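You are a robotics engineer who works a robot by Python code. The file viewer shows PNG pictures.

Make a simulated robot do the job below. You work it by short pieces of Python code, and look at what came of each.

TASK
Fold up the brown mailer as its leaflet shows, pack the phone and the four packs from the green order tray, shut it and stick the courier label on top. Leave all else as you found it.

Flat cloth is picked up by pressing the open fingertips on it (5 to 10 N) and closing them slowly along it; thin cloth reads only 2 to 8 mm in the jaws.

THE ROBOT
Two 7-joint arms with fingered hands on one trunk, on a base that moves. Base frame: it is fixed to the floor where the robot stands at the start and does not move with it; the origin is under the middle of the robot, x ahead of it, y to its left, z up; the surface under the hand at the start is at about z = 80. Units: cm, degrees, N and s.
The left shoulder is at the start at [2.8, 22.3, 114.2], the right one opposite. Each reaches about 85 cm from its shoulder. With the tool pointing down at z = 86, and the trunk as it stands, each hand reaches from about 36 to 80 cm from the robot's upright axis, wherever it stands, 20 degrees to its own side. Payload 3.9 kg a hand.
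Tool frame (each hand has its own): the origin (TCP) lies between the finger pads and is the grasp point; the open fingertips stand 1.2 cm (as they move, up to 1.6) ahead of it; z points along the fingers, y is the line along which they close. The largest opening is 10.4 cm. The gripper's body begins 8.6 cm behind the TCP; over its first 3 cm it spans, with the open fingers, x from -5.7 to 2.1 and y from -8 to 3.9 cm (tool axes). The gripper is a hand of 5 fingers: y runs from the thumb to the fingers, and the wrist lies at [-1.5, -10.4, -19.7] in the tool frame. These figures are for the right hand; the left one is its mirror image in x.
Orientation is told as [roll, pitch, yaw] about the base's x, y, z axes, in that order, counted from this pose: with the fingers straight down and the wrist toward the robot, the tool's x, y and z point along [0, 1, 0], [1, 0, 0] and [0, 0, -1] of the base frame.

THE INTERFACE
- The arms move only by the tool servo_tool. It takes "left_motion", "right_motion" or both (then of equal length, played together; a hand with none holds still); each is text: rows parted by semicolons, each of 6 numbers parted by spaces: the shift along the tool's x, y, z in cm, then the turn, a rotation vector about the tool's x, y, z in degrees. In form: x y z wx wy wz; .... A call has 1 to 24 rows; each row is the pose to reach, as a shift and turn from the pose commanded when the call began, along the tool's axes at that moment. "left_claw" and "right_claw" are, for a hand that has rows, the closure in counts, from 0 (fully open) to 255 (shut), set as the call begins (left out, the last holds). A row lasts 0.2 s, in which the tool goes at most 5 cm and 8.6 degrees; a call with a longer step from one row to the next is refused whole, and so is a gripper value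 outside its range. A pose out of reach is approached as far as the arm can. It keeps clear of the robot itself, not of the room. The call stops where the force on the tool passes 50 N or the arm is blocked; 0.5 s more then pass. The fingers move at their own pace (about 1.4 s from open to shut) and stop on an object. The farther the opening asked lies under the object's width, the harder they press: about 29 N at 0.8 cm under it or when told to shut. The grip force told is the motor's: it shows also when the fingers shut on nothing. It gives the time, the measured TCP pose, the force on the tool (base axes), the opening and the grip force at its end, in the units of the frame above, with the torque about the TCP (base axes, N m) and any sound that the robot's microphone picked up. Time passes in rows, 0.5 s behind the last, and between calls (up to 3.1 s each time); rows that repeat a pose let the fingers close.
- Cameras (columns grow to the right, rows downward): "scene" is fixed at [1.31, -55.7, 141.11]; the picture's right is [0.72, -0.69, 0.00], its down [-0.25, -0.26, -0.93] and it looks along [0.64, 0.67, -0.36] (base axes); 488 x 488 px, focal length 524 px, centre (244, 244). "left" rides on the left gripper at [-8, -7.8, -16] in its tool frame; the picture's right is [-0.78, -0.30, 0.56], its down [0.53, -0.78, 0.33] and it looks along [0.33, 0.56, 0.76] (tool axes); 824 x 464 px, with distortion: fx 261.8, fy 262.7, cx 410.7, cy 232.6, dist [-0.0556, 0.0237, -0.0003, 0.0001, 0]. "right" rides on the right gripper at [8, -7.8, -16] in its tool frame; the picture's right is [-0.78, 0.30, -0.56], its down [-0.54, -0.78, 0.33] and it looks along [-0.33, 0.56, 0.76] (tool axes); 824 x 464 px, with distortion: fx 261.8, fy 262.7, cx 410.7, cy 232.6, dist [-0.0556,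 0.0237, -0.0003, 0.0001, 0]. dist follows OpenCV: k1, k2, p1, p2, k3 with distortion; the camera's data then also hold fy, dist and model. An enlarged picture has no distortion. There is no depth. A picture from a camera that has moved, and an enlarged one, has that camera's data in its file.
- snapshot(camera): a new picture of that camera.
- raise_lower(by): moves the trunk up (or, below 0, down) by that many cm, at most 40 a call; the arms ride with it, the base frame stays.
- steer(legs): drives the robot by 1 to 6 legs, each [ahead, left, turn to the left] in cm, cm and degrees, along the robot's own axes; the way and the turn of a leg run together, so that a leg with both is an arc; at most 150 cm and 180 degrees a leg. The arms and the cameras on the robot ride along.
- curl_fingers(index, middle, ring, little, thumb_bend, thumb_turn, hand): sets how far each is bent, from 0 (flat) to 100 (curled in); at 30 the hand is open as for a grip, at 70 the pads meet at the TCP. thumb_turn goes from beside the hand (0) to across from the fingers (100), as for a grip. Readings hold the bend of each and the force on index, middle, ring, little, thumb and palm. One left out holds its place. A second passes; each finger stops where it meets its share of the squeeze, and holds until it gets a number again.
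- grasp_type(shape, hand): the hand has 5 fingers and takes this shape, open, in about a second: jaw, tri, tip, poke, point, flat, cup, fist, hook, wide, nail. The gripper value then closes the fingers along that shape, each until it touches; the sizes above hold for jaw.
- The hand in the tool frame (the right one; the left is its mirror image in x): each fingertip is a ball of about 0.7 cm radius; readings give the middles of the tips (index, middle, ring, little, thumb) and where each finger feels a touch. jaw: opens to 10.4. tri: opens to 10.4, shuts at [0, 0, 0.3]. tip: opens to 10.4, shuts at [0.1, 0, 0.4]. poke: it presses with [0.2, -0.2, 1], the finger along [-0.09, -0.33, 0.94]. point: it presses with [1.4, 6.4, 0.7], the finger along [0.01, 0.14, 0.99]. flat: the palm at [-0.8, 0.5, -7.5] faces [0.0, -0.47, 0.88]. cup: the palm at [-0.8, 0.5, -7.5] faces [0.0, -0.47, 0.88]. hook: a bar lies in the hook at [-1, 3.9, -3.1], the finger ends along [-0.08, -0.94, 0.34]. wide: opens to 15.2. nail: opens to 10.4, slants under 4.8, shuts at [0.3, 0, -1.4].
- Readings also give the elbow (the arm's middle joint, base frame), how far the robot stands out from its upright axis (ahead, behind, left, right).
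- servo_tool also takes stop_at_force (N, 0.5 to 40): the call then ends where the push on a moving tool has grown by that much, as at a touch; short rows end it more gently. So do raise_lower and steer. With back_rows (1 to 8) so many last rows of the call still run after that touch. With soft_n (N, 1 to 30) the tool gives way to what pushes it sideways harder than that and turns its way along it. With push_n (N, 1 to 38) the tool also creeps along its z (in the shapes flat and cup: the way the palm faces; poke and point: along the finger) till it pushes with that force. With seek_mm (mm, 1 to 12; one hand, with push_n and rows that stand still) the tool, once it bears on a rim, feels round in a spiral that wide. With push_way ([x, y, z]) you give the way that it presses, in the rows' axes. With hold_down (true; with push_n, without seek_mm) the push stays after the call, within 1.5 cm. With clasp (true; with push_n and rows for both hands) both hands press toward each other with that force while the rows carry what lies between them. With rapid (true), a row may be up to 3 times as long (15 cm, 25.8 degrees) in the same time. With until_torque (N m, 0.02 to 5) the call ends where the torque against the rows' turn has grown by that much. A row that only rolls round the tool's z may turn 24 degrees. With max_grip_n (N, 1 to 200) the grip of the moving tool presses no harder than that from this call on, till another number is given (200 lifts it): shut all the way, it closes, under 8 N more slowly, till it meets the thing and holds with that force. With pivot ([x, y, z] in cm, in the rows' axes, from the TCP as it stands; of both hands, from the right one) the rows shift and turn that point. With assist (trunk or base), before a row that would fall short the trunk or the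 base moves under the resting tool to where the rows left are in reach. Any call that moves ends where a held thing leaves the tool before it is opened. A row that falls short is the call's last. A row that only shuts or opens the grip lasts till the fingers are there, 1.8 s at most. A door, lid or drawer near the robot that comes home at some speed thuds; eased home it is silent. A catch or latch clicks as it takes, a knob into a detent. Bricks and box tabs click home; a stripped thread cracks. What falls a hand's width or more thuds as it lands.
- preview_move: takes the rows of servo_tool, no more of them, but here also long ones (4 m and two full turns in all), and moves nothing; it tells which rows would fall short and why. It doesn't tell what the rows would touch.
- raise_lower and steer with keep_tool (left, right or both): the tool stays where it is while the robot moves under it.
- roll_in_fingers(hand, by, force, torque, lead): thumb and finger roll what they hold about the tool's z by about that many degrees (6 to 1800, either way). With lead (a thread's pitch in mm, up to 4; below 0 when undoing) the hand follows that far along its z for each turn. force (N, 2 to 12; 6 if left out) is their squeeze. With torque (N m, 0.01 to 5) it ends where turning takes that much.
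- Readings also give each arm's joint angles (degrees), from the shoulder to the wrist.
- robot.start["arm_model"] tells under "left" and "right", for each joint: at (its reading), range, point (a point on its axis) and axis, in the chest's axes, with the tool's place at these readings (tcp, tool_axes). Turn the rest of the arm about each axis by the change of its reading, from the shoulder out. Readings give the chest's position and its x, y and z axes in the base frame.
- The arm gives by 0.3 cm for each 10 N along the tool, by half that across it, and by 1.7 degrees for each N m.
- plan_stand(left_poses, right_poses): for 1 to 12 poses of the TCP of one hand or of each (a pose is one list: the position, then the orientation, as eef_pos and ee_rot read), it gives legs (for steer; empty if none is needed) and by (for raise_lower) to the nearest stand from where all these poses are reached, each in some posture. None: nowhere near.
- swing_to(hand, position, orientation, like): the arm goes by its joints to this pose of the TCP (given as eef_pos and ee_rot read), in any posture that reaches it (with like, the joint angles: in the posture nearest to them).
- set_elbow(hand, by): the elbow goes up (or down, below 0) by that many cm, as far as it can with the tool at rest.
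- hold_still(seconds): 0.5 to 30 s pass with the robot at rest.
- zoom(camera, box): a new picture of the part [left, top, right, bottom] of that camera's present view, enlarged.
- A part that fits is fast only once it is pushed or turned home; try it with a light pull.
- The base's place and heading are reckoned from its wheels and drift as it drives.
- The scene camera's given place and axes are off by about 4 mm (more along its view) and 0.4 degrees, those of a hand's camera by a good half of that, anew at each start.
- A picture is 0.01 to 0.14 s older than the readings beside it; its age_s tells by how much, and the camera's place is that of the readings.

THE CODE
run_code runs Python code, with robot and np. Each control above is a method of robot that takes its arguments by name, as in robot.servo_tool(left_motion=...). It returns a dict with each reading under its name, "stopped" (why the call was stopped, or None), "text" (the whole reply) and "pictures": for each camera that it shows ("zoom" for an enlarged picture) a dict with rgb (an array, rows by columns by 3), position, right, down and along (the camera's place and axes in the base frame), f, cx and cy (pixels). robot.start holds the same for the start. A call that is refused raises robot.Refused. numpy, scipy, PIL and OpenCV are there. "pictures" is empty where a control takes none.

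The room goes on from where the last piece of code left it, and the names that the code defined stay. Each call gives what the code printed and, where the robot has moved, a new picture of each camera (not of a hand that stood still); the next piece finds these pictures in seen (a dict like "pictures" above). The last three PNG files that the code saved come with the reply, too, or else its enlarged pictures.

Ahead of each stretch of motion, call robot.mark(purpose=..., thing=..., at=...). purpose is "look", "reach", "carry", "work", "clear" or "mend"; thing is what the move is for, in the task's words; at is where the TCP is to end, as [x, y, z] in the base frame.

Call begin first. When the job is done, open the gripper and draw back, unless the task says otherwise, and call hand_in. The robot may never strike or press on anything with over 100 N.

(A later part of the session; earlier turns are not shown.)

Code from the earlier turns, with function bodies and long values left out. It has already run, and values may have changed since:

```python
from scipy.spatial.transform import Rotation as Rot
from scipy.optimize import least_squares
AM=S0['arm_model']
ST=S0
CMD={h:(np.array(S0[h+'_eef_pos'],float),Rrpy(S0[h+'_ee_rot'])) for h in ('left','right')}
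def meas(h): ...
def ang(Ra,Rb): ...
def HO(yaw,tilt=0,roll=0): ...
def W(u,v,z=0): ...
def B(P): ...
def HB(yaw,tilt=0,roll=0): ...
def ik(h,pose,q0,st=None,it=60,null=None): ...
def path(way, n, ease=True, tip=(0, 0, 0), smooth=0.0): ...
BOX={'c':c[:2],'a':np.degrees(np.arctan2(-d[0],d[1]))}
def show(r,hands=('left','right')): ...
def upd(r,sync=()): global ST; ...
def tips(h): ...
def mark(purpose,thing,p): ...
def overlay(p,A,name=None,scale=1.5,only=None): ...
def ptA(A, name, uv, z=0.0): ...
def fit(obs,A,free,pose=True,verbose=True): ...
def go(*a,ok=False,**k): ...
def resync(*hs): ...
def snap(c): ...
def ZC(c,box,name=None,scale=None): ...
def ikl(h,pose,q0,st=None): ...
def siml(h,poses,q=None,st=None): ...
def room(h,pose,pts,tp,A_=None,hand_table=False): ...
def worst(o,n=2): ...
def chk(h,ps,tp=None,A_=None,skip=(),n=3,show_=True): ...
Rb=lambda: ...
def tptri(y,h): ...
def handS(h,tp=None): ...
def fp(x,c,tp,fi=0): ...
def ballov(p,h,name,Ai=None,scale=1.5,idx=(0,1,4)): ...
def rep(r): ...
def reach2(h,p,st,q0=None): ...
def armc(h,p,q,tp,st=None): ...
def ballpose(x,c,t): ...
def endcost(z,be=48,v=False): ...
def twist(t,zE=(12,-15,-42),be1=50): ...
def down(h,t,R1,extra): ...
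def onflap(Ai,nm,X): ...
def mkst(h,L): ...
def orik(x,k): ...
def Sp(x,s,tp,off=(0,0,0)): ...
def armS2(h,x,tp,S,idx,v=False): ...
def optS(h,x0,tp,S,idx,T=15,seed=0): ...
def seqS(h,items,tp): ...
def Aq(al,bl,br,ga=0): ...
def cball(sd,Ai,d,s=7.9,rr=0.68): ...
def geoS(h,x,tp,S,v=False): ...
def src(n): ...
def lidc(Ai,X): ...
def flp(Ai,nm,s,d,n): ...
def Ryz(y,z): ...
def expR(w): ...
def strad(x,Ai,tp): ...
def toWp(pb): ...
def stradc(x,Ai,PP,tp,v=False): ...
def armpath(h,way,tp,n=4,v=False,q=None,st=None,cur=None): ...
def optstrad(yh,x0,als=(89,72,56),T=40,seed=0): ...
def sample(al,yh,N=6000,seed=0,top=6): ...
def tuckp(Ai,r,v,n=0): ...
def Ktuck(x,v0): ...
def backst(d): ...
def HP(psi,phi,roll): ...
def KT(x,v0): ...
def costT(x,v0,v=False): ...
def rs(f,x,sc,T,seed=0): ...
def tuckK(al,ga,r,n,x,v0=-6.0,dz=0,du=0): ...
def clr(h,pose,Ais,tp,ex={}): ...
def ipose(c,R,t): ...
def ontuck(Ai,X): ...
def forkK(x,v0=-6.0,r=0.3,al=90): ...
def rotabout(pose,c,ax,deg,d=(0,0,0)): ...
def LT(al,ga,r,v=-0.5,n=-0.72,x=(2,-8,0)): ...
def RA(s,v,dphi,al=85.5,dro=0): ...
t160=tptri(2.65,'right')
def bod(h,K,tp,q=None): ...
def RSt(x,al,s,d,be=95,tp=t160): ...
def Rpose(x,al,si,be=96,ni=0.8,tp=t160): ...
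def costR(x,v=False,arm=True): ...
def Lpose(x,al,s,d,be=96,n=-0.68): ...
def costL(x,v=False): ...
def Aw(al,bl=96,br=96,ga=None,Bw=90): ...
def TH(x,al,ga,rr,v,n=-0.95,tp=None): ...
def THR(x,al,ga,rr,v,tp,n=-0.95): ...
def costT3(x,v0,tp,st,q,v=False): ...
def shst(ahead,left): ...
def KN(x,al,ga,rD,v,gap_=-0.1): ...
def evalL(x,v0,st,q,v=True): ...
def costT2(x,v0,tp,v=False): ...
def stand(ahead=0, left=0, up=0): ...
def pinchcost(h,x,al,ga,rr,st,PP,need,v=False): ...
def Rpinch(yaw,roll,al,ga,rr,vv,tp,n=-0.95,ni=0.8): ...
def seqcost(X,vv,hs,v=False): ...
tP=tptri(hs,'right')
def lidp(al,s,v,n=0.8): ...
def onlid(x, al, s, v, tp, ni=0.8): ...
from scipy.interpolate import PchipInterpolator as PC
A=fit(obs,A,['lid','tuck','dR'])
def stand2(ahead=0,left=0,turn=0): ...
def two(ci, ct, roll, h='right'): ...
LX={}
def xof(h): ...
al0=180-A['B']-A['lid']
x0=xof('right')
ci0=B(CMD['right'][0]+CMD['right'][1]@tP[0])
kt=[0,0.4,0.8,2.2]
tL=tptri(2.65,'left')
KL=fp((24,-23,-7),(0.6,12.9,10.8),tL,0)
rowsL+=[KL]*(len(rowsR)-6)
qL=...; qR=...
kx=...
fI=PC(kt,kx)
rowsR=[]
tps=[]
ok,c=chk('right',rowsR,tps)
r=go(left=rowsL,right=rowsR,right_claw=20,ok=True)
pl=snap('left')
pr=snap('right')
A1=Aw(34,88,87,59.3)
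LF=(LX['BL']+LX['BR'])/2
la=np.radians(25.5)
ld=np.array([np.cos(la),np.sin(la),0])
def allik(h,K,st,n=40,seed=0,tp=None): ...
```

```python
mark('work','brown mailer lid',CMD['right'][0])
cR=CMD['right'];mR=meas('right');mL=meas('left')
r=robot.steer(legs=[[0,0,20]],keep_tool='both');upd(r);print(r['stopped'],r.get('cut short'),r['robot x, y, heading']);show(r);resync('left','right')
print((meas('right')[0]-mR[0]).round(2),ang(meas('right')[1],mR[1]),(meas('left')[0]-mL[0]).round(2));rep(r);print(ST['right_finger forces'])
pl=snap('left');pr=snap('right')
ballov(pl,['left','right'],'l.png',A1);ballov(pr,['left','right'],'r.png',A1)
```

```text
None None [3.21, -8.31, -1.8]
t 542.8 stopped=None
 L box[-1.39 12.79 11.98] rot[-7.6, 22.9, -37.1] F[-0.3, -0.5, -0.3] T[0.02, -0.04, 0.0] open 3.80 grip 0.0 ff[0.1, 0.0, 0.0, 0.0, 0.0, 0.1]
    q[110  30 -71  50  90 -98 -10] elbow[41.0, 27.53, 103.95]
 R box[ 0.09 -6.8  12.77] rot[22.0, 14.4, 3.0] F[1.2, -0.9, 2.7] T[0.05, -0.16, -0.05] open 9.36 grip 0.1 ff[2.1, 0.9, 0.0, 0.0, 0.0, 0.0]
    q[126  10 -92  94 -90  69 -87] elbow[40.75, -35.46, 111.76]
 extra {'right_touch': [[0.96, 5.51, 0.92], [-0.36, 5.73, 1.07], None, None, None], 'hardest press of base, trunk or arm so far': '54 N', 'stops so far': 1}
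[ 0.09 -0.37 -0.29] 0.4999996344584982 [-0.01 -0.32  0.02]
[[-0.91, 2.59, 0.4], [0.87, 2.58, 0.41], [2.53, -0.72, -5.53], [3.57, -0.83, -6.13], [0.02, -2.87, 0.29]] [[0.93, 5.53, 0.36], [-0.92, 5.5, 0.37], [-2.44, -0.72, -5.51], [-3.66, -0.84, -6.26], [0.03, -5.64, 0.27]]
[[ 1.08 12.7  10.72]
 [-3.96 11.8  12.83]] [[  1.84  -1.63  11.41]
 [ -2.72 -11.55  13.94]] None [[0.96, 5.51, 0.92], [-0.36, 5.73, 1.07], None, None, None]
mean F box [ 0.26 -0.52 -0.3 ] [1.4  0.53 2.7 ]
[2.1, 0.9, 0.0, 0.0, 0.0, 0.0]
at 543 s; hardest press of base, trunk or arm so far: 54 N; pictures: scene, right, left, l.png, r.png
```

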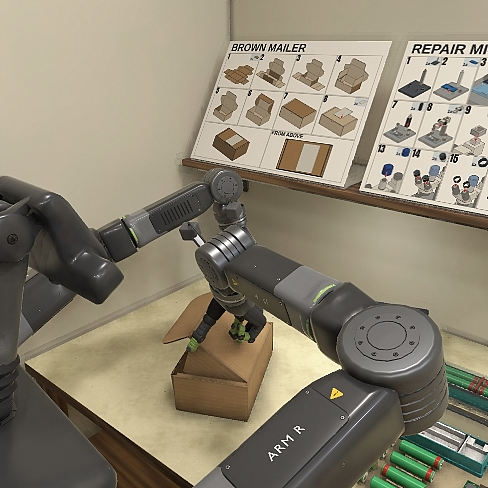

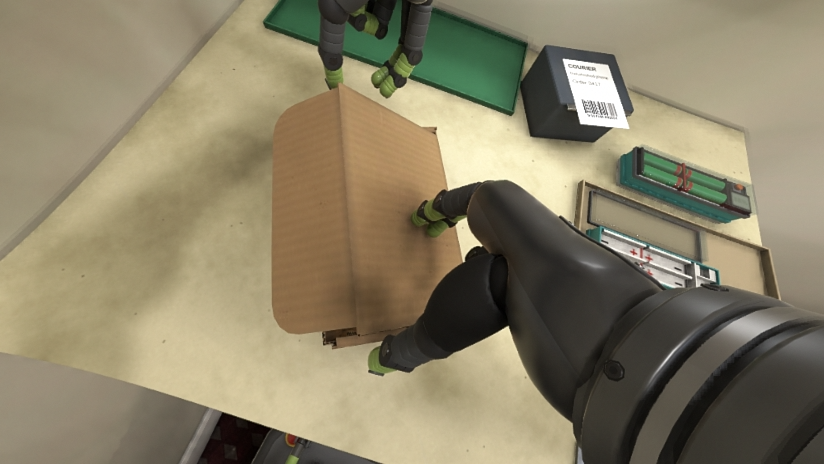

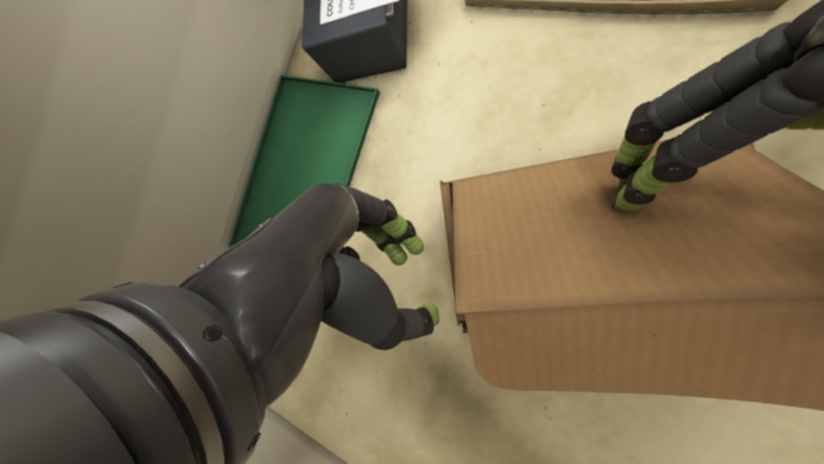

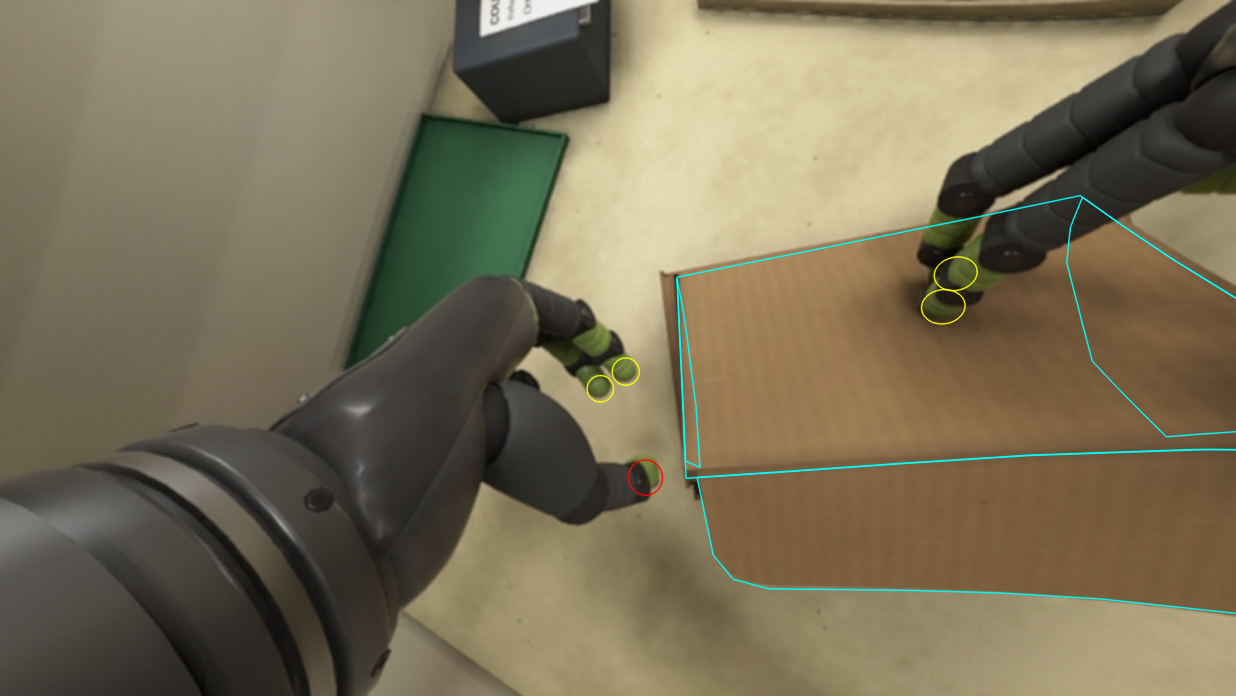

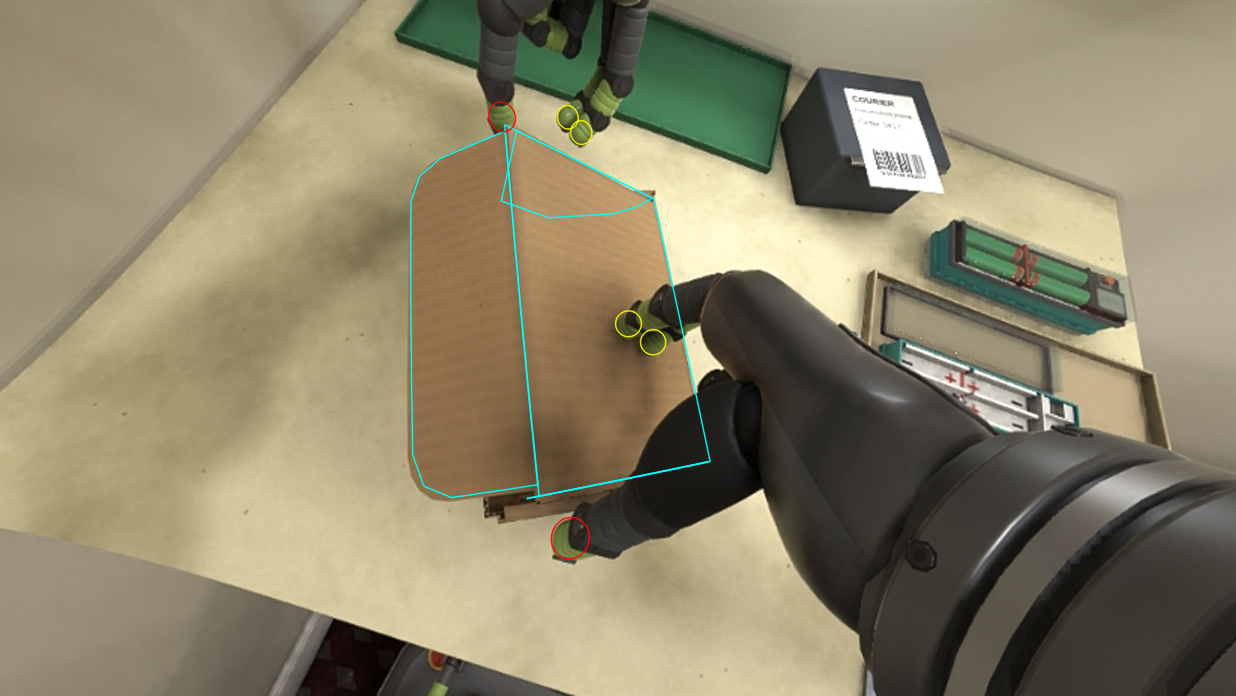

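```python
zl=ZC('left',[420,130,824,420],'zl.png');zr=ZC('right',[230,70,500,370],'zr.png');zs=ZC('scene',[150,280,300,430],'zs.png')
```

```text
at 543 s; hardest press of base, trunk or arm so far: 54 N; pictures: zl.png, zr.png, zs.png
```

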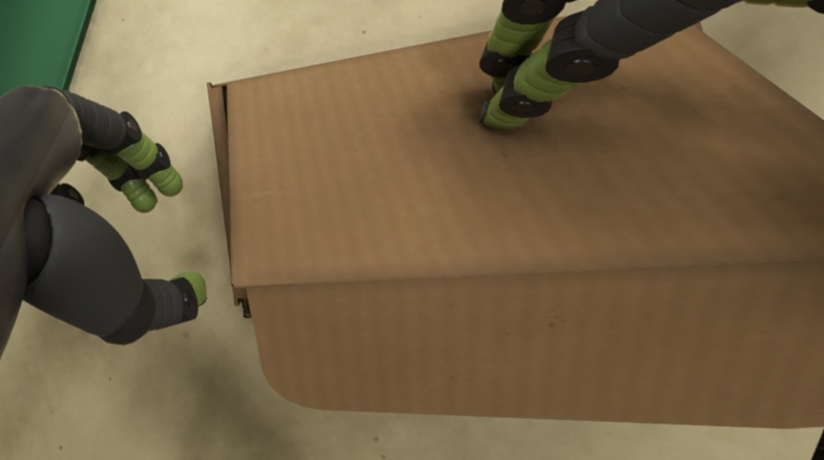

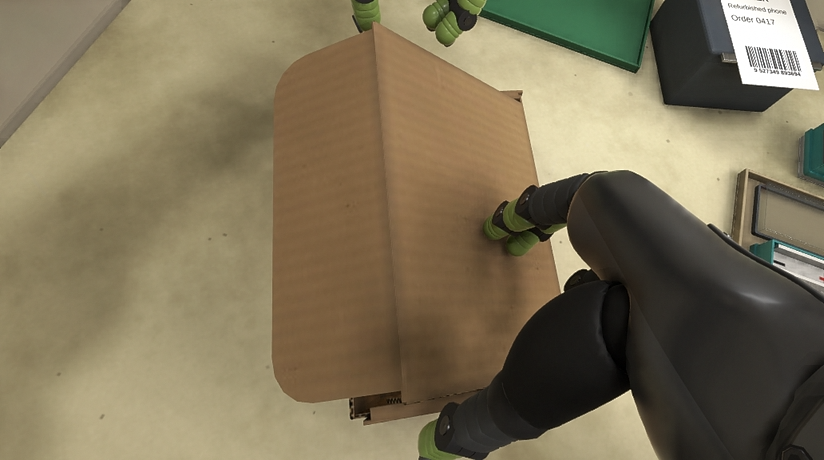

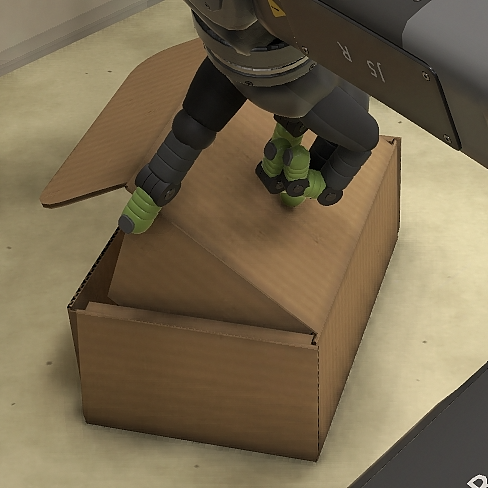

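```python
obs=[(zl,'lid',(13.55,9.72),(227,84)),(zl,'lid',(25.9,9.72),(232,286)),(zl,'tuck',(32.3,7.1),(322,409)),(zl,'F',(-13.45,10.5),(246,316)),
(zr,'lid',(25.9,9.72),(374,22)),(zr,'lid',(25.9,-9.72),(403,403)),(zr,'lid',(13.55,9.72),(521,102)),(zr,'tuck',(32.3,7.1),(274,93)),(zr,'tuck',(32.3,-7.1),(272,360)),(zr,'tuck',(30.2,-9.27),(301,402)),(zr,'F',(-13.45,-10.5),(351,418)),(zr,'SR',(-6.55,-17.95),(364,424)),
(zs,'SR',(-6.55,-17.95),(76,314)),(zs,'SR',(6.55,-17.95),(318,348)),(zs,'SR',(-6.55,-10.8),(85,422)),(zs,'SR',(6.55,-10.8),(317,460)),(zs,'F',(-13.45,-10.5),(69,309)),(zs,'lid',(25.9,-9.72),(128,188))]
A=fit(obs,A,['lid','tuck','F']);print('alpha',180-A['B']-A['lid'])
A_r=dict(A);Bk={'c':BOX['c'].copy(),'a':BOX['a']}
A2=fit([o for o in obs if o[0] is zr],A,['lid','tuck']);print('right only alpha',180-A2['B']-A2['lid'],lidc(A2,B(tips('right'))[[0,1,4]])[0].round(2));BOX.update(Bk)
overlay(zr,A,'zr.png',1.2);overlay(zs,A,'zs.png',1.5)
print(lidc(A,B(tips('right'))[[0,1,4]])[0].round(2),ontuck(A,B(tips('right'))[[4]]),xof('right'))
```

```text
box at [ 6.32 -6.64] turn -63.8 {'lid': np.float64(54.6), 'tuck': np.float64(56.6), 'F': np.float64(85.0)} res [0.15 0.2  0.36 0.09 0.11 0.2  0.22 0.14 0.16 0.6  0.21 0.23 0.31 0.16
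 0.26 0.06 0.16 0.2 ]
alpha 34.73284524513203
box at [ 6.2  -6.55] turn -63.9 {'lid': np.float64(54.2), 'tuck': np.float64(56.9)} res [0.02 0.05 0.13 0.19 0.22 0.45 0.03 0.27]
right only alpha 35.1508984783989 [[  6.09  -1.31   0.74]
 [  4.55  -2.3    1.  ]
 [ 11.15 -11.3    0.27]]
[[  6.2   -1.38   0.7 ]
 [  4.66  -2.37   0.95]
 [ 11.27 -11.36   0.27]] [[ -0.81 -11.36   0.75]] [ 55.83540065 -15.47850929  21.27456772]
at 543 s; hardest press of base, trunk or arm so far: 54 N; pictures: zr.png, zs.png
```

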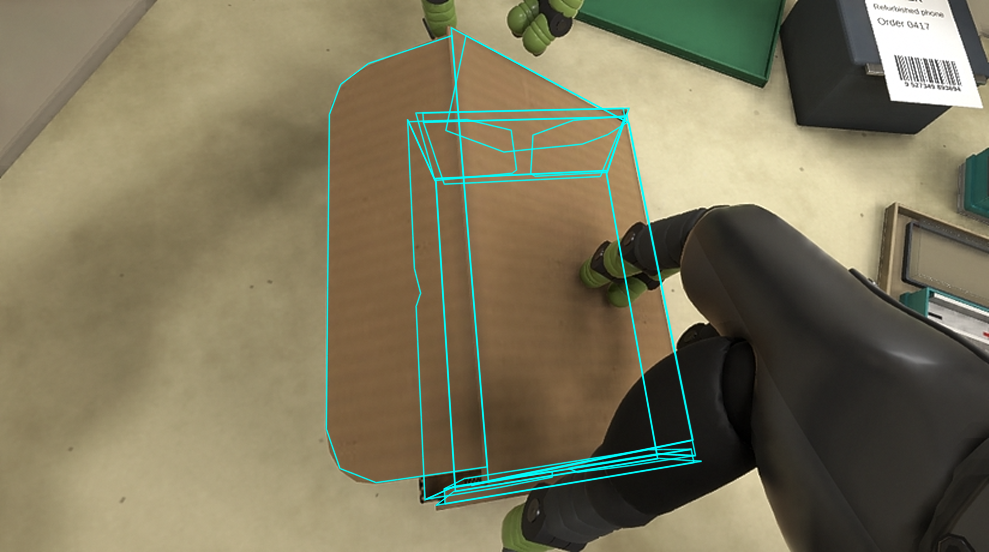

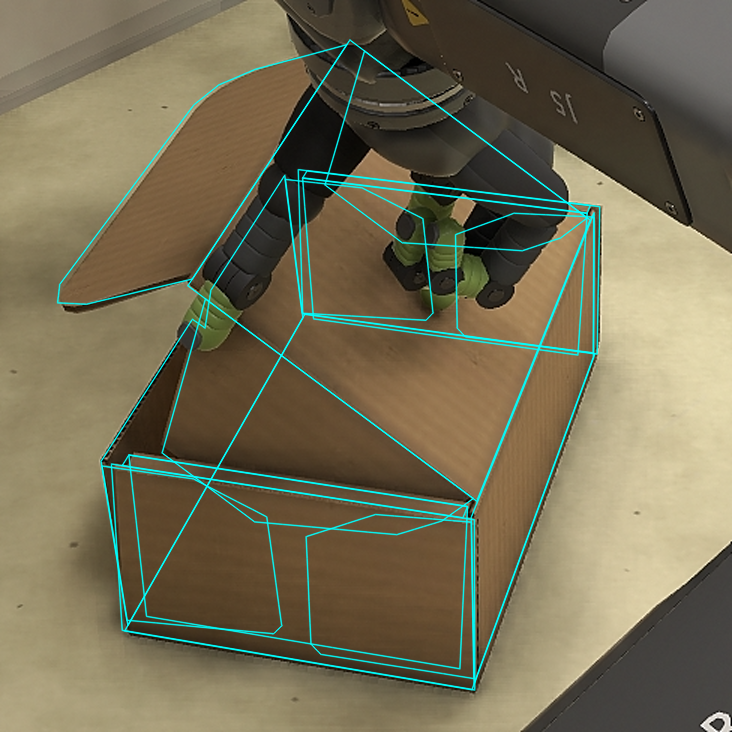

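```python
hs=5.05;tP=tptri(hs,'right');SEP=np.linalg.norm(tP[0]-tP[4]);vi=-1.38
def pin(al,ga,rr,n,s,dn=0.15,ni=0.72,tp=tP):
    ci=lidp(al,s,vi,ni);ct=tuckp(Aw(al,89,89,ga),rr,0,n);d=ci-ct;ct[1]=vi-np.sqrt(max(0,SEP**2-d[0]**2-d[2]**2));d=ci-ct;nl=lidc(Aw(al),ci)[1]
    f=lambda x:np.r_[Rb().T@HB(*x)@(tp[0]-tp[4])-d,(Rb().T@HB(*x)@(tp[1]-tp[0]))@nl-dn]
    x=least_squares(f,[30,0,15]).x;return np.r_[x,al,s,ga],ct
ST3=[(34.7,57,2.5,-1.7,6.1),(34.3,68,3.1,-0.95,6.0),(34,85,3.8,-0.95,5.9),(33.5,105,4.3,-0.95,5.7),(29,105,4.25,-0.95,5.7),(24,101,4.0,-0.95,5.7)]
PX=[]
for s in ST3:
    x,ct=pin(*s);PX.append(x);K=fp(x[:3],lidp(x[3],x[4],vi,0.72),tP,0)
    print(s,x[:3].round(1),ct.round(1),worst(clr('right',K,[Aw(x[3],88,87,x[5])],tP,{'tuck':{'thumb':0.6},'lid':{'index':0.6,'middle':0.6}}),4))
x0=np.r_[xof('right'),34.7,6.2,57]
kt=[0,0.6,1.4,2.2,2.8,3.4,4.4];kx=np.array([x0,[56,-27,18,34.7,6.1,57],[42,-29,16,34.7,6.05,57],PX[0],PX[1],PX[2],PX[3]])
fI=PC(kt,kx);rowsR=[];tps=[]
for t in np.arange(0.2,4.41,0.2):
    x=fI(t);tp=tP;K=onlid(x[:3],x[3],x[4],vi,tp,0.72);rowsR.append(K);tps.append(tp)
    Ai=Aw(x[3],88,87,x[5]);cl=clr('right',K,[Ai],tp,{'lid':{'index':0.6,'middle':0.6}});ct=B(K[0]+K[1]@tp[4])
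    print('%.1f'%t,x.round(1),ct.round(1),ontuck(Ai,[ct])[0].round(1),worst({k:v for k,v in cl.items() if 'index' not in k and 'middle' not in k},2))
print(chk('right',rowsR,tps))
```

```text
(34.7, 57, 2.5, -1.7, 6.1) [ 19.1 -20.7   6.3] [-6.7 -5.7 15. ] lid/index 0.3 tuck/thumb 1.3 dR/ringM 4.2 B/middle 4.7
(34.3, 68, 3.1, -0.95, 6.0) [ 21.9 -11.8   7.9] [-6.9 -6.2 13.3] lid/index 0.3 tuck/thumb 0.5 dR/ringM 3.2 B/middle 4.5
(34, 85, 3.8, -0.95, 5.9) [23.6 -3.8  8.8] [-6.9 -6.3 11.9] lid/index 0.3 tuck/thumb 0.5 dR/ringM 2.4 F/thumb 3.6
(33.5, 105, 4.3, -0.95, 5.7) [32.   3.7 13.2] [-6.1 -7.4 10.3] tuck/thumbM 0.3 lid/index 0.3 dR/ringM 1.5 F/thumb 2.3
(29, 105, 4.25, -0.95, 5.7) [32.9  7.3 10.9] [-6.3 -7.4  9.4] tuck/thumbM 0.3 lid/index 0.3 F/thumb 1.3 dR/ringM 1.5
(24, 101, 4.0, -0.95, 5.7) [31.6  9.4  7.4] [-6.7 -7.2  8.6] lid/index 0.3 tuck/thumbM 0.4 F/thumb 0.5 dR/ringM 1.8
0.2 [ 56.  -20.6  20.   34.7   6.2  57. ] [ -1.8 -10.4  14.6] [ -1.9 -10.4   0.5] dR/thumb 0.4 tuck/thumb 1.2
0.4 [ 56.  -24.8  18.9  34.7   6.1  57. ] [ -1.4 -10.2  15.2] [ -2.4 -10.2   0. ] dR/thumb 1.1 tuck/thumb 1.6
0.6 [ 56.  -27.   18.   34.7   6.1  57. ] [ -1.3 -10.1  15.6] [ -2.7 -10.1  -0.2] dR/thumb 1.4 tuck/thumb 1.8
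0.8 [ 54.6 -27.8  17.5  34.7   6.1  57. ] [ -1.4 -10.   15.7] [ -2.6 -10.   -0.4] dR/thumb 1.4 tuck/thumb 1.7
1.0 [ 51.2 -28.5  17.1  34.7   6.1  57. ] [-1.9 -9.7 15.8] [-2.2 -9.7 -0.7] dR/thumb 1.2 tuck/thumb 1.3
1.2 [ 46.6 -28.9  16.6  34.7   6.1  57. ] [-2.5 -9.4 15.9] [-1.7 -9.4 -1. ] tuck/thumb 0.9 dR/thumb 1.1
1.4 [ 42.  -29.   16.   34.7   6.   57. ] [-3.2 -8.9 15.9] [-1.1 -8.9 -1.3] tuck/thumb 0.6 dR/thumb 1.1
1.6 [ 36.  -28.2  14.   34.7   6.1  57. ] [-4.1 -8.3 15.9] [-0.2 -8.2 -1.6] tuck/thumb 0.6 dR/thumb 1.6
1.8 [ 28.4 -26.1  10.7  34.7   6.1  57. ] [-5.3 -7.2 15.7] [ 1.  -7.2 -1.8] tuck/thumb 0.8 dR/thumb 2.8
2.0 [ 21.9 -23.4   7.7  34.7   6.1  57. ] [-6.2 -6.2 15.4] [ 1.9 -6.2 -1.9] tuck/thumb 0.9 dR/thumb 3.9
2.2 [ 19.1 -20.7   6.3  34.7   6.1  57. ] [-6.7 -5.7 15. ] [ 2.5 -5.7 -1.7] tuck/thumb 0.7 dR/ringM 4.2
2.4 [ 19.7 -17.9   6.6  34.6   6.1  58.9] [-6.8 -5.8 14.5] [ 2.7 -5.8 -1.4] tuck/thumb 0.4 dR/ringM 3.9
2.6 [ 20.9 -14.8   7.3  34.5   6.   63.2] [-6.8 -6.  13.9] [ 2.9 -6.  -1.1] tuck/thumb 0.1 dR/ringM 3.6
2.8 [ 21.9 -11.8   7.9  34.3   6.   68. ] [-6.9 -6.2 13.3] [ 3.1 -6.2 -1. ] tuck/thumb -0.1 dR/ringM 3.2
3.0 [22.5 -8.9  8.2 34.2  6.  73.3] [-6.9 -6.2 12.8] [ 3.3 -6.2 -0.9] tuck/thumb -0.2 dR/ringM 2.9
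3.2 [22.9 -6.1  8.4 34.1  5.9 79.5] [-6.9 -6.3 12.3] [ 3.6 -6.3 -0.9] tuck/thumb -0.2 dR/ringM 2.7
3.4 [23.6 -3.8  8.8 34.   5.9 85. ] [-6.9 -6.3 11.9] [ 3.8 -6.3 -1. ] tuck/thumb -0.1 dR/ringM 2.4
3.6 [24.6 -1.9  9.3 33.9  5.9 89.7] [-6.8 -6.5 11.5] [ 4.  -6.4 -1. ] tuck/thumb -0.0 dR/ringM 2.2
3.8 [25.9 -0.1 10.1 33.8  5.8 94. ] [-6.7 -6.6 11.1] [ 4.1 -6.6 -1. ] tuck/thumb -0.0 dR/ringM 2.0
4.0 [27.7  1.4 11.  33.7  5.8 98.1] [-6.6 -6.8 10.8] [ 4.2 -6.8 -1. ] tuck/thumb -0.0 dR/ringM 1.8
4.2 [ 29.7   2.7  12.   33.6   5.7 101.8] [-6.4 -7.1 10.6] [ 4.3 -7.1 -1. ] tuck/thumb -0.0 dR/ringM 1.6
4.4 [ 32.    3.7  13.2  33.5   5.7 105. ] [-6.1 -7.4 10.3] [ 4.3 -7.4 -1. ] tuck/thumb -0.1 dR/ringM 1.5
  chk right l [ 133  -10 -100   89 -101   89  -52] e0.0 sw -120 el [ 39 -24 115] bin/elbow 13.7 bin/upper 16.5 btray2/littleP 18.2
  chk right m [ 140  -12 -106   89  -95   82  -51] e0.0 sw -130 el [ 37 -23 118] bin/elbow 13.7 bin/upper 16.5 btray2/littleP 18.2
(np.True_, np.float64(13.73750433545236))
at 543 s; hardest press of base, trunk or arm so far: 54 N; pictures: scene
```

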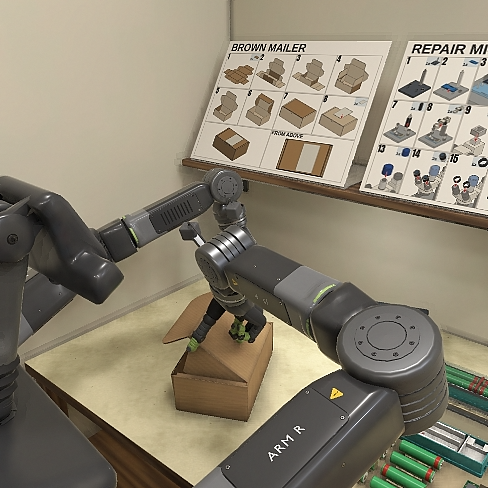

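```python
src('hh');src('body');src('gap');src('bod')
def hgap(KL,KR,tl,tr):
    n1,P1,r1=handS('left',tl);n2,P2,r2=handS('right',tr);X1=KL[0]+P1@KL[1].T;X2=KR[0]+P2@KR[1].T
    d=np.linalg.norm(X1[:,None]-X2[None],axis=2)-r1[:,None]-r2[None];i,j=np.unravel_index(d.argmin(),d.shape);return round(d[i,j],1),n1[i],n2[j]
print([hgap(CMD['left'],K,tL,tP) for K in rowsR[::2]])
n1,P1,r1=handS('left',tL);print([(n,p.round(1).tolist(),r_) for n,p,r_ in zip(n1,P1,r1) if n in('cam','wrist','palm')])
```

```text
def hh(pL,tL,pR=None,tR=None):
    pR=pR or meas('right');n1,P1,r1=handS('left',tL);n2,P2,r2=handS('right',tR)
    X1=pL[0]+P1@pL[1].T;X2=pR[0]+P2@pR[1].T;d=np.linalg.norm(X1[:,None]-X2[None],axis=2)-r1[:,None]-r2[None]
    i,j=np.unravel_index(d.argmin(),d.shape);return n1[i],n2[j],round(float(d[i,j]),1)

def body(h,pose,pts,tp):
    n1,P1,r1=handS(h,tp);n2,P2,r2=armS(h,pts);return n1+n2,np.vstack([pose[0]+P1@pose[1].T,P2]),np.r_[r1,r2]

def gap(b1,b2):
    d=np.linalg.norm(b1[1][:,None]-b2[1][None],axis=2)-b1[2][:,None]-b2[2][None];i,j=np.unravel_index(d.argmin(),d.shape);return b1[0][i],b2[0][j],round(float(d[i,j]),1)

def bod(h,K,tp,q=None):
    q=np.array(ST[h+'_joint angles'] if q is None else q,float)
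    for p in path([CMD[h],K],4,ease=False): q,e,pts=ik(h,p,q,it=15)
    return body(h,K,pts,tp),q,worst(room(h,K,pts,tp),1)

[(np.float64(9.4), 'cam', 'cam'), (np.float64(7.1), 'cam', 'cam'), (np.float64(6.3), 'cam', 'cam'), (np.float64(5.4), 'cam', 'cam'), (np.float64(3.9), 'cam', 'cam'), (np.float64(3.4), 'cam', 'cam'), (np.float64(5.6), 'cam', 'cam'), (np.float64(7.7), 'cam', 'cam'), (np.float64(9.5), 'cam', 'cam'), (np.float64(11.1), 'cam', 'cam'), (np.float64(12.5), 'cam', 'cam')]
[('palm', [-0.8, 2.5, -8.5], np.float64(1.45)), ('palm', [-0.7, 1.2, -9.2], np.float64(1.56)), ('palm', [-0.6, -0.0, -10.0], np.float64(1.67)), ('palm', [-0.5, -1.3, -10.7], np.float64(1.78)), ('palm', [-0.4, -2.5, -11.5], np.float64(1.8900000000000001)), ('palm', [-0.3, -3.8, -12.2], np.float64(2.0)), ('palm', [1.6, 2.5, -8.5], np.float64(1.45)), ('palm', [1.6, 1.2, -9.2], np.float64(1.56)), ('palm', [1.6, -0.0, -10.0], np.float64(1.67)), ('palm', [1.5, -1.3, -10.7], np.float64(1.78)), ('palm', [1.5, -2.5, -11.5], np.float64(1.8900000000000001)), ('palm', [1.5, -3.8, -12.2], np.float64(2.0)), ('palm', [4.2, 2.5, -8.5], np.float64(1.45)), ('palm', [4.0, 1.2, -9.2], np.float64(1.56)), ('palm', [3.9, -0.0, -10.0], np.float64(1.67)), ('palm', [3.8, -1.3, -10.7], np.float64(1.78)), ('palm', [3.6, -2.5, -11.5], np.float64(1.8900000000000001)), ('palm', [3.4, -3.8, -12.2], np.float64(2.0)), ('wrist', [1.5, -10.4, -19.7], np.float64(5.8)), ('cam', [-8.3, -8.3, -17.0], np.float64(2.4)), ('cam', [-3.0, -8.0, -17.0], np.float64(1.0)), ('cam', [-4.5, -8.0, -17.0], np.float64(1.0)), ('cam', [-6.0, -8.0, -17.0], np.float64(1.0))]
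at 543 s; hardest press of base, trunk or arm so far: 54 N; pictures: none, as the robot has not moved
```

```python
kt=[0,0.6,1.4,2.4,3.0,3.6,4.6];fI=PC(kt,kx);rowsR=[]
for t in np.arange(0.2,4.61,0.2):
    x=fI(t);rowsR.append(onlid(x[:3],x[3],x[4],vi,tP,0.72))
print(max(ang(p[1],q[1]) for p,q in zip([CMD['right']]+rowsR,rowsR)))
ok,c=chk('right',rowsR,tP);assert ok and c>2
mark('work','brown mailer tuck',rowsR[-1][0])
r=go(right=rowsR,right_claw=42,ok=True);rep(r);print(r['stopped'],ST['right_finger forces'])
pl=snap('left');pr=snap('right');A1=Aw(33.5,88,87,105)
zs=ZC('scene',[150,280,300,430]);overlay(zs,A1,'zs.png',1.5,only=['lid','tuck','F','SR'])
ballov(pl,['left','right'],'l.png',A1);ballov(pr,['left','right'],'r.png',A1)
```

```text
6.998192234133896
  chk right l [ 133  -10 -100   89 -101   89  -52] e0.0 sw -120 el [ 39 -24 115] bin/elbow 13.7 bin/upper 16.5 btray2/littleP 18.2
  chk right m [ 140  -12 -106   89  -95   82  -51] e0.0 sw -130 el [ 37 -23 118] bin/elbow 13.7 bin/upper 16.5 btray2/littleP 18.2
  [right off [-0.1  -0.05  0.04] 0.4 deg]
t 547.8 stopped=None
 R box[-1.75 -4.92 10.94] rot[13.0, -3.4, -27.6] F[0.6, 0.4, 2.1] T[0.04, 0.04, -0.09] open 8.91 grip 1.0 ff[0.9, 0.0, 0.0, 0.0, 2.1, 0.0]
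    q[ 128  -10  -95   90 -106   95  -53] elbow[39.85, -24.62, 113.25]
 extra {'right_touch': [[0.92, 4.75, 0.92], None, None, None, [-0.31, -4.61, 0.62]], "right joints allow a turn about the tool's z of": [30.0, -100.0], 'hardest press of base, trunk or arm so far': '54 N', 'stops so far': 1}
[[-0.91, 2.59, 0.4], [0.87, 2.58, 0.41], [2.53, -0.72, -5.53], [3.57, -0.83, -6.13], [0.02, -2.87, 0.29]] [[0.89, 5.12, 0.37], [-0.9, 5.13, 0.38], [-2.48, -0.7, -5.64], [-3.66, -0.84, -6.26], [0.0, -5.08, 0.38]]
[[ 0.65 12.94 10.73]
 [-4.38 11.97 12.84]] [[ 2.15 -1.47 11.08]
 [-6.12 -7.44 10.27]] None [[0.92, 4.75, 0.92], None, None, None, [-0.31, -4.61, 0.62]]
mean F box [-0.14 -0.62 -0.7 ] [-0.03  0.72  2.1 ]
None [0.9, 0.0, 0.0, 0.0, 2.1, 0.0]
at 548 s; hardest press of base, trunk or arm so far: 54 N; pictures: scene, right, zs.png, l.png, r.png
```

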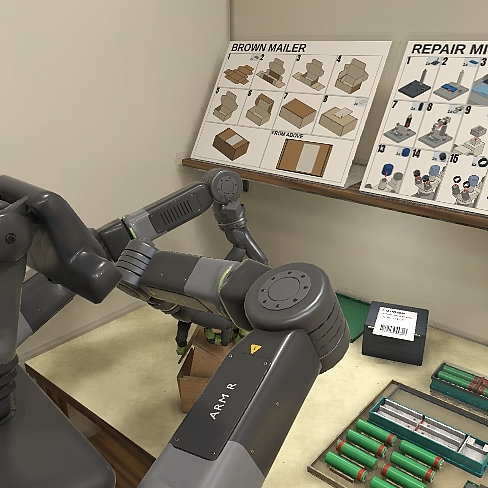

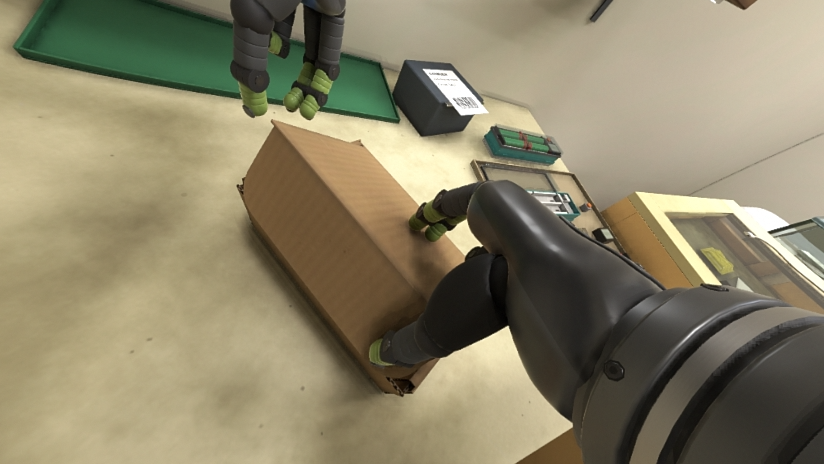

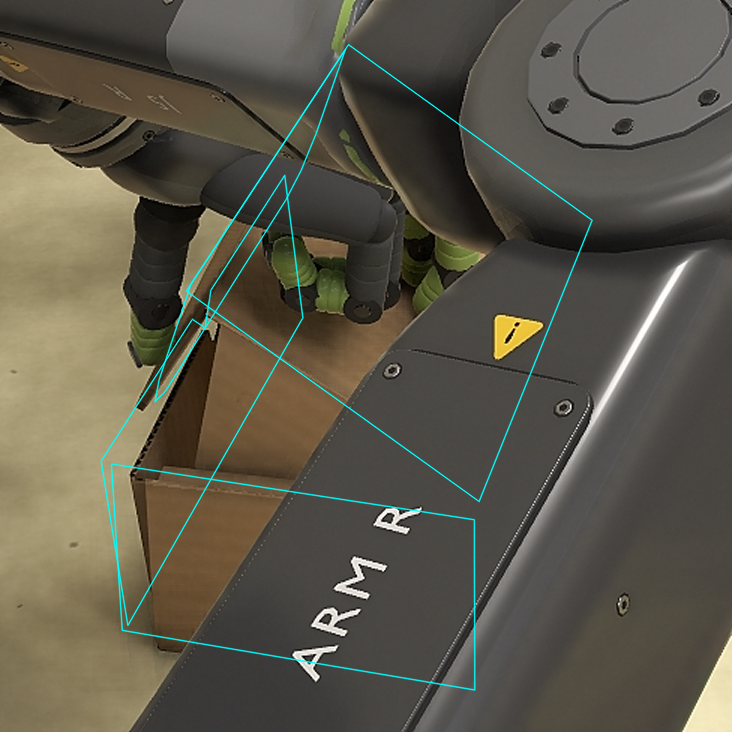

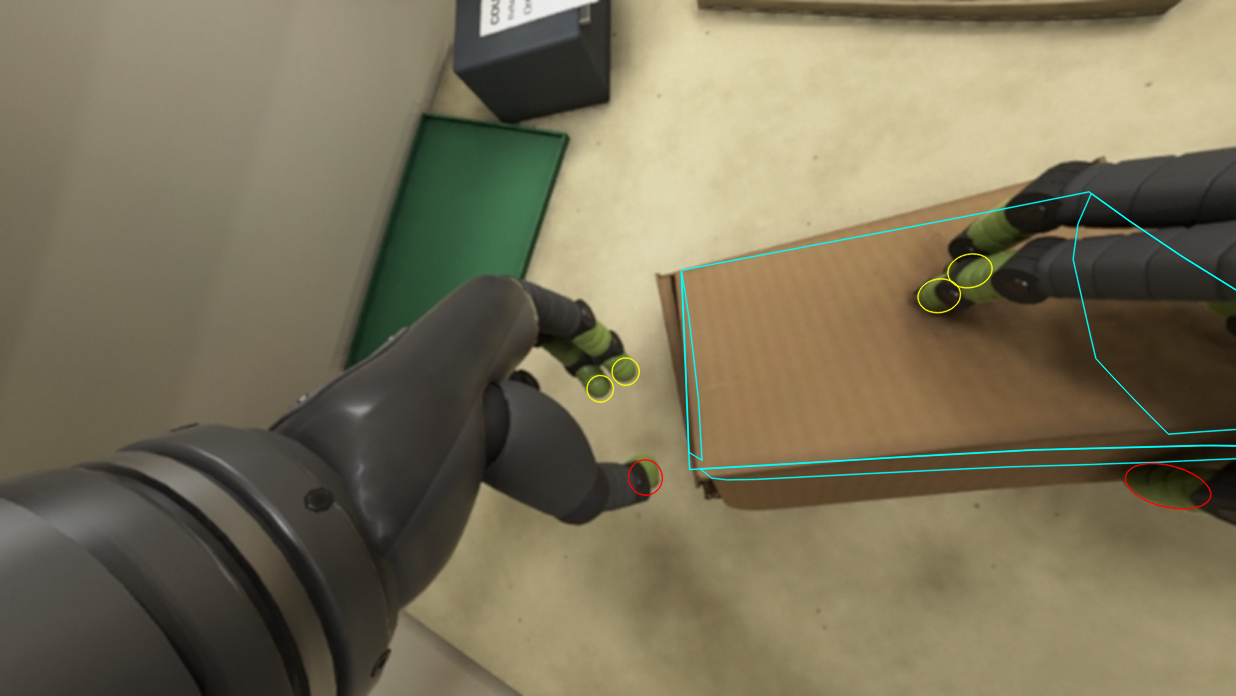

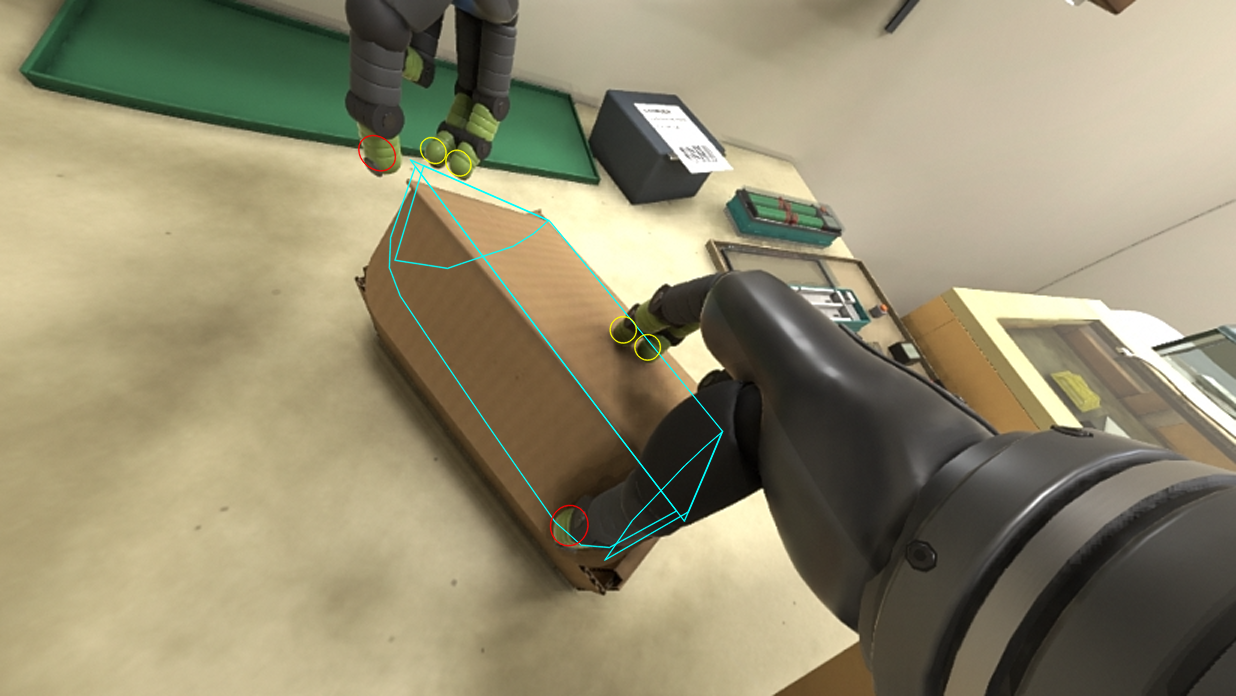

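```python
zl=ZC('left',[420,90,824,380],'zl.png');zr=ZC('right',[210,100,480,420],'zr.png');zs=ZC('scene',[165,330,235,420],'zs.png')
```

```text
at 548 s; hardest press of base, trunk or arm so far: 54 N; pictures: zl.png, zr.png, zs.png
```

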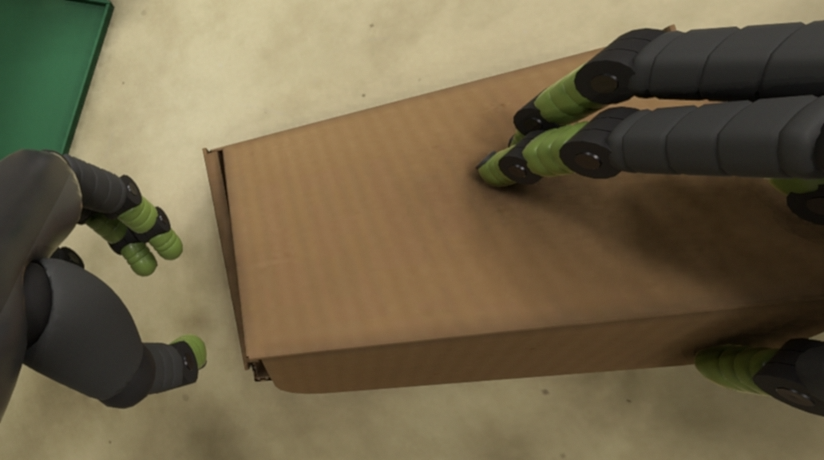

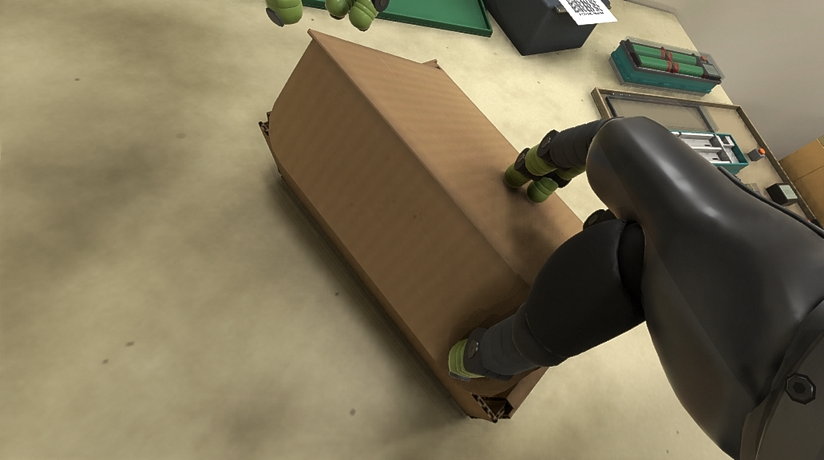

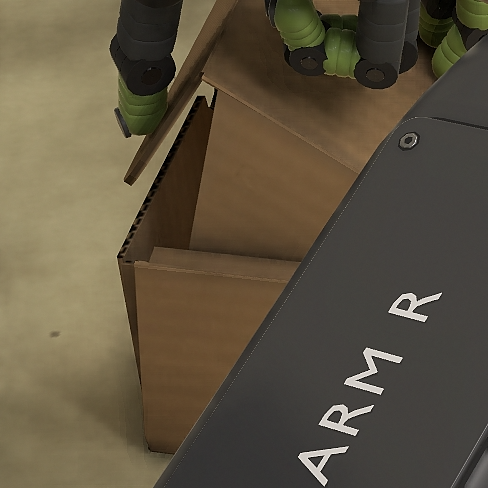

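```python
obs=[(zl,'lid',(13.55,9.72),(221,149)),(zl,'lid',(25.9,9.72),(247,358)),(zl,'tuck',(32.3,7.1),(316,393)),(zl,'F',(-13.45,10.5),(256,379)),(zl,'SL',(6.55,17.95),(204,151)),
(zr,'lid',(25.9,9.72),(309,30)),(zr,'lid',(13.55,9.72),(441,68)),(zr,'F',(-13.45,10.5),(260,124)),(zr,'F',(-13.45,-10.5),(494,420)),(zr,'SR',(-6.55,-17.95),(510,418)),
(zs,'SR',(-6.55,-17.95),(135,266)),(zs,'SR',(-6.55,-10.8),(150,450)),(zs,'F',(-13.45,-10.5),(121,259)),(zs,'lid',(25.9,-9.72),(203,79)),(zs,'tuck',(31.7,-8.6),(130,184)),(zs,'F',(-13.45,-1.07),(203,97))]
A=fit(obs,{**A,'tuck':90,'lid':60},['lid','tuck','F']);print('alpha',180-A['B']-A['lid'])
print(lidc(A,B(tips('right'))[[0,1,4]])[0].round(2),ontuck(A,B(tips('right'))[[4]]),xof('right'),'tip',tuckp(A,6.4,0),'wall top',ptA(A,'F',(-13.45,5)))
overlay(zr,A,'zr.png',1.2,only=['lid','tuck','F','SR']);overlay(zs,A,'zs.png',1.5,only=['lid','tuck','F','SR']);overlay(zl,A,'zl.png',1.2,only=['lid','tuck','F','SR'])
```

```text
box at [ 6.54 -7.31] turn -59.7 {'lid': np.float64(59.1), 'tuck': np.float64(88.8), 'F': np.float64(85.1)} res [0.19 0.19 0.55 0.11 0.17 0.19 0.07 0.35 0.17 0.27 0.18 0.21 0.05 0.06
 0.06 0.08]
alpha 30.1926008857157
[[ 6.24 -1.47  0.75]
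 [ 5.32 -3.01  0.81]
 [13.33 -6.84 -4.32]] [[ 4.34 -6.84 -0.89]] [27.89881643  3.66335978 13.22610413] tip [-7.63935263  0.          8.04554619] wall top [-7.05076841  5.          7.17417216]
at 548 s; hardest press of base, trunk or arm so far: 54 N; pictures: zr.png, zs.png, zl.png
```

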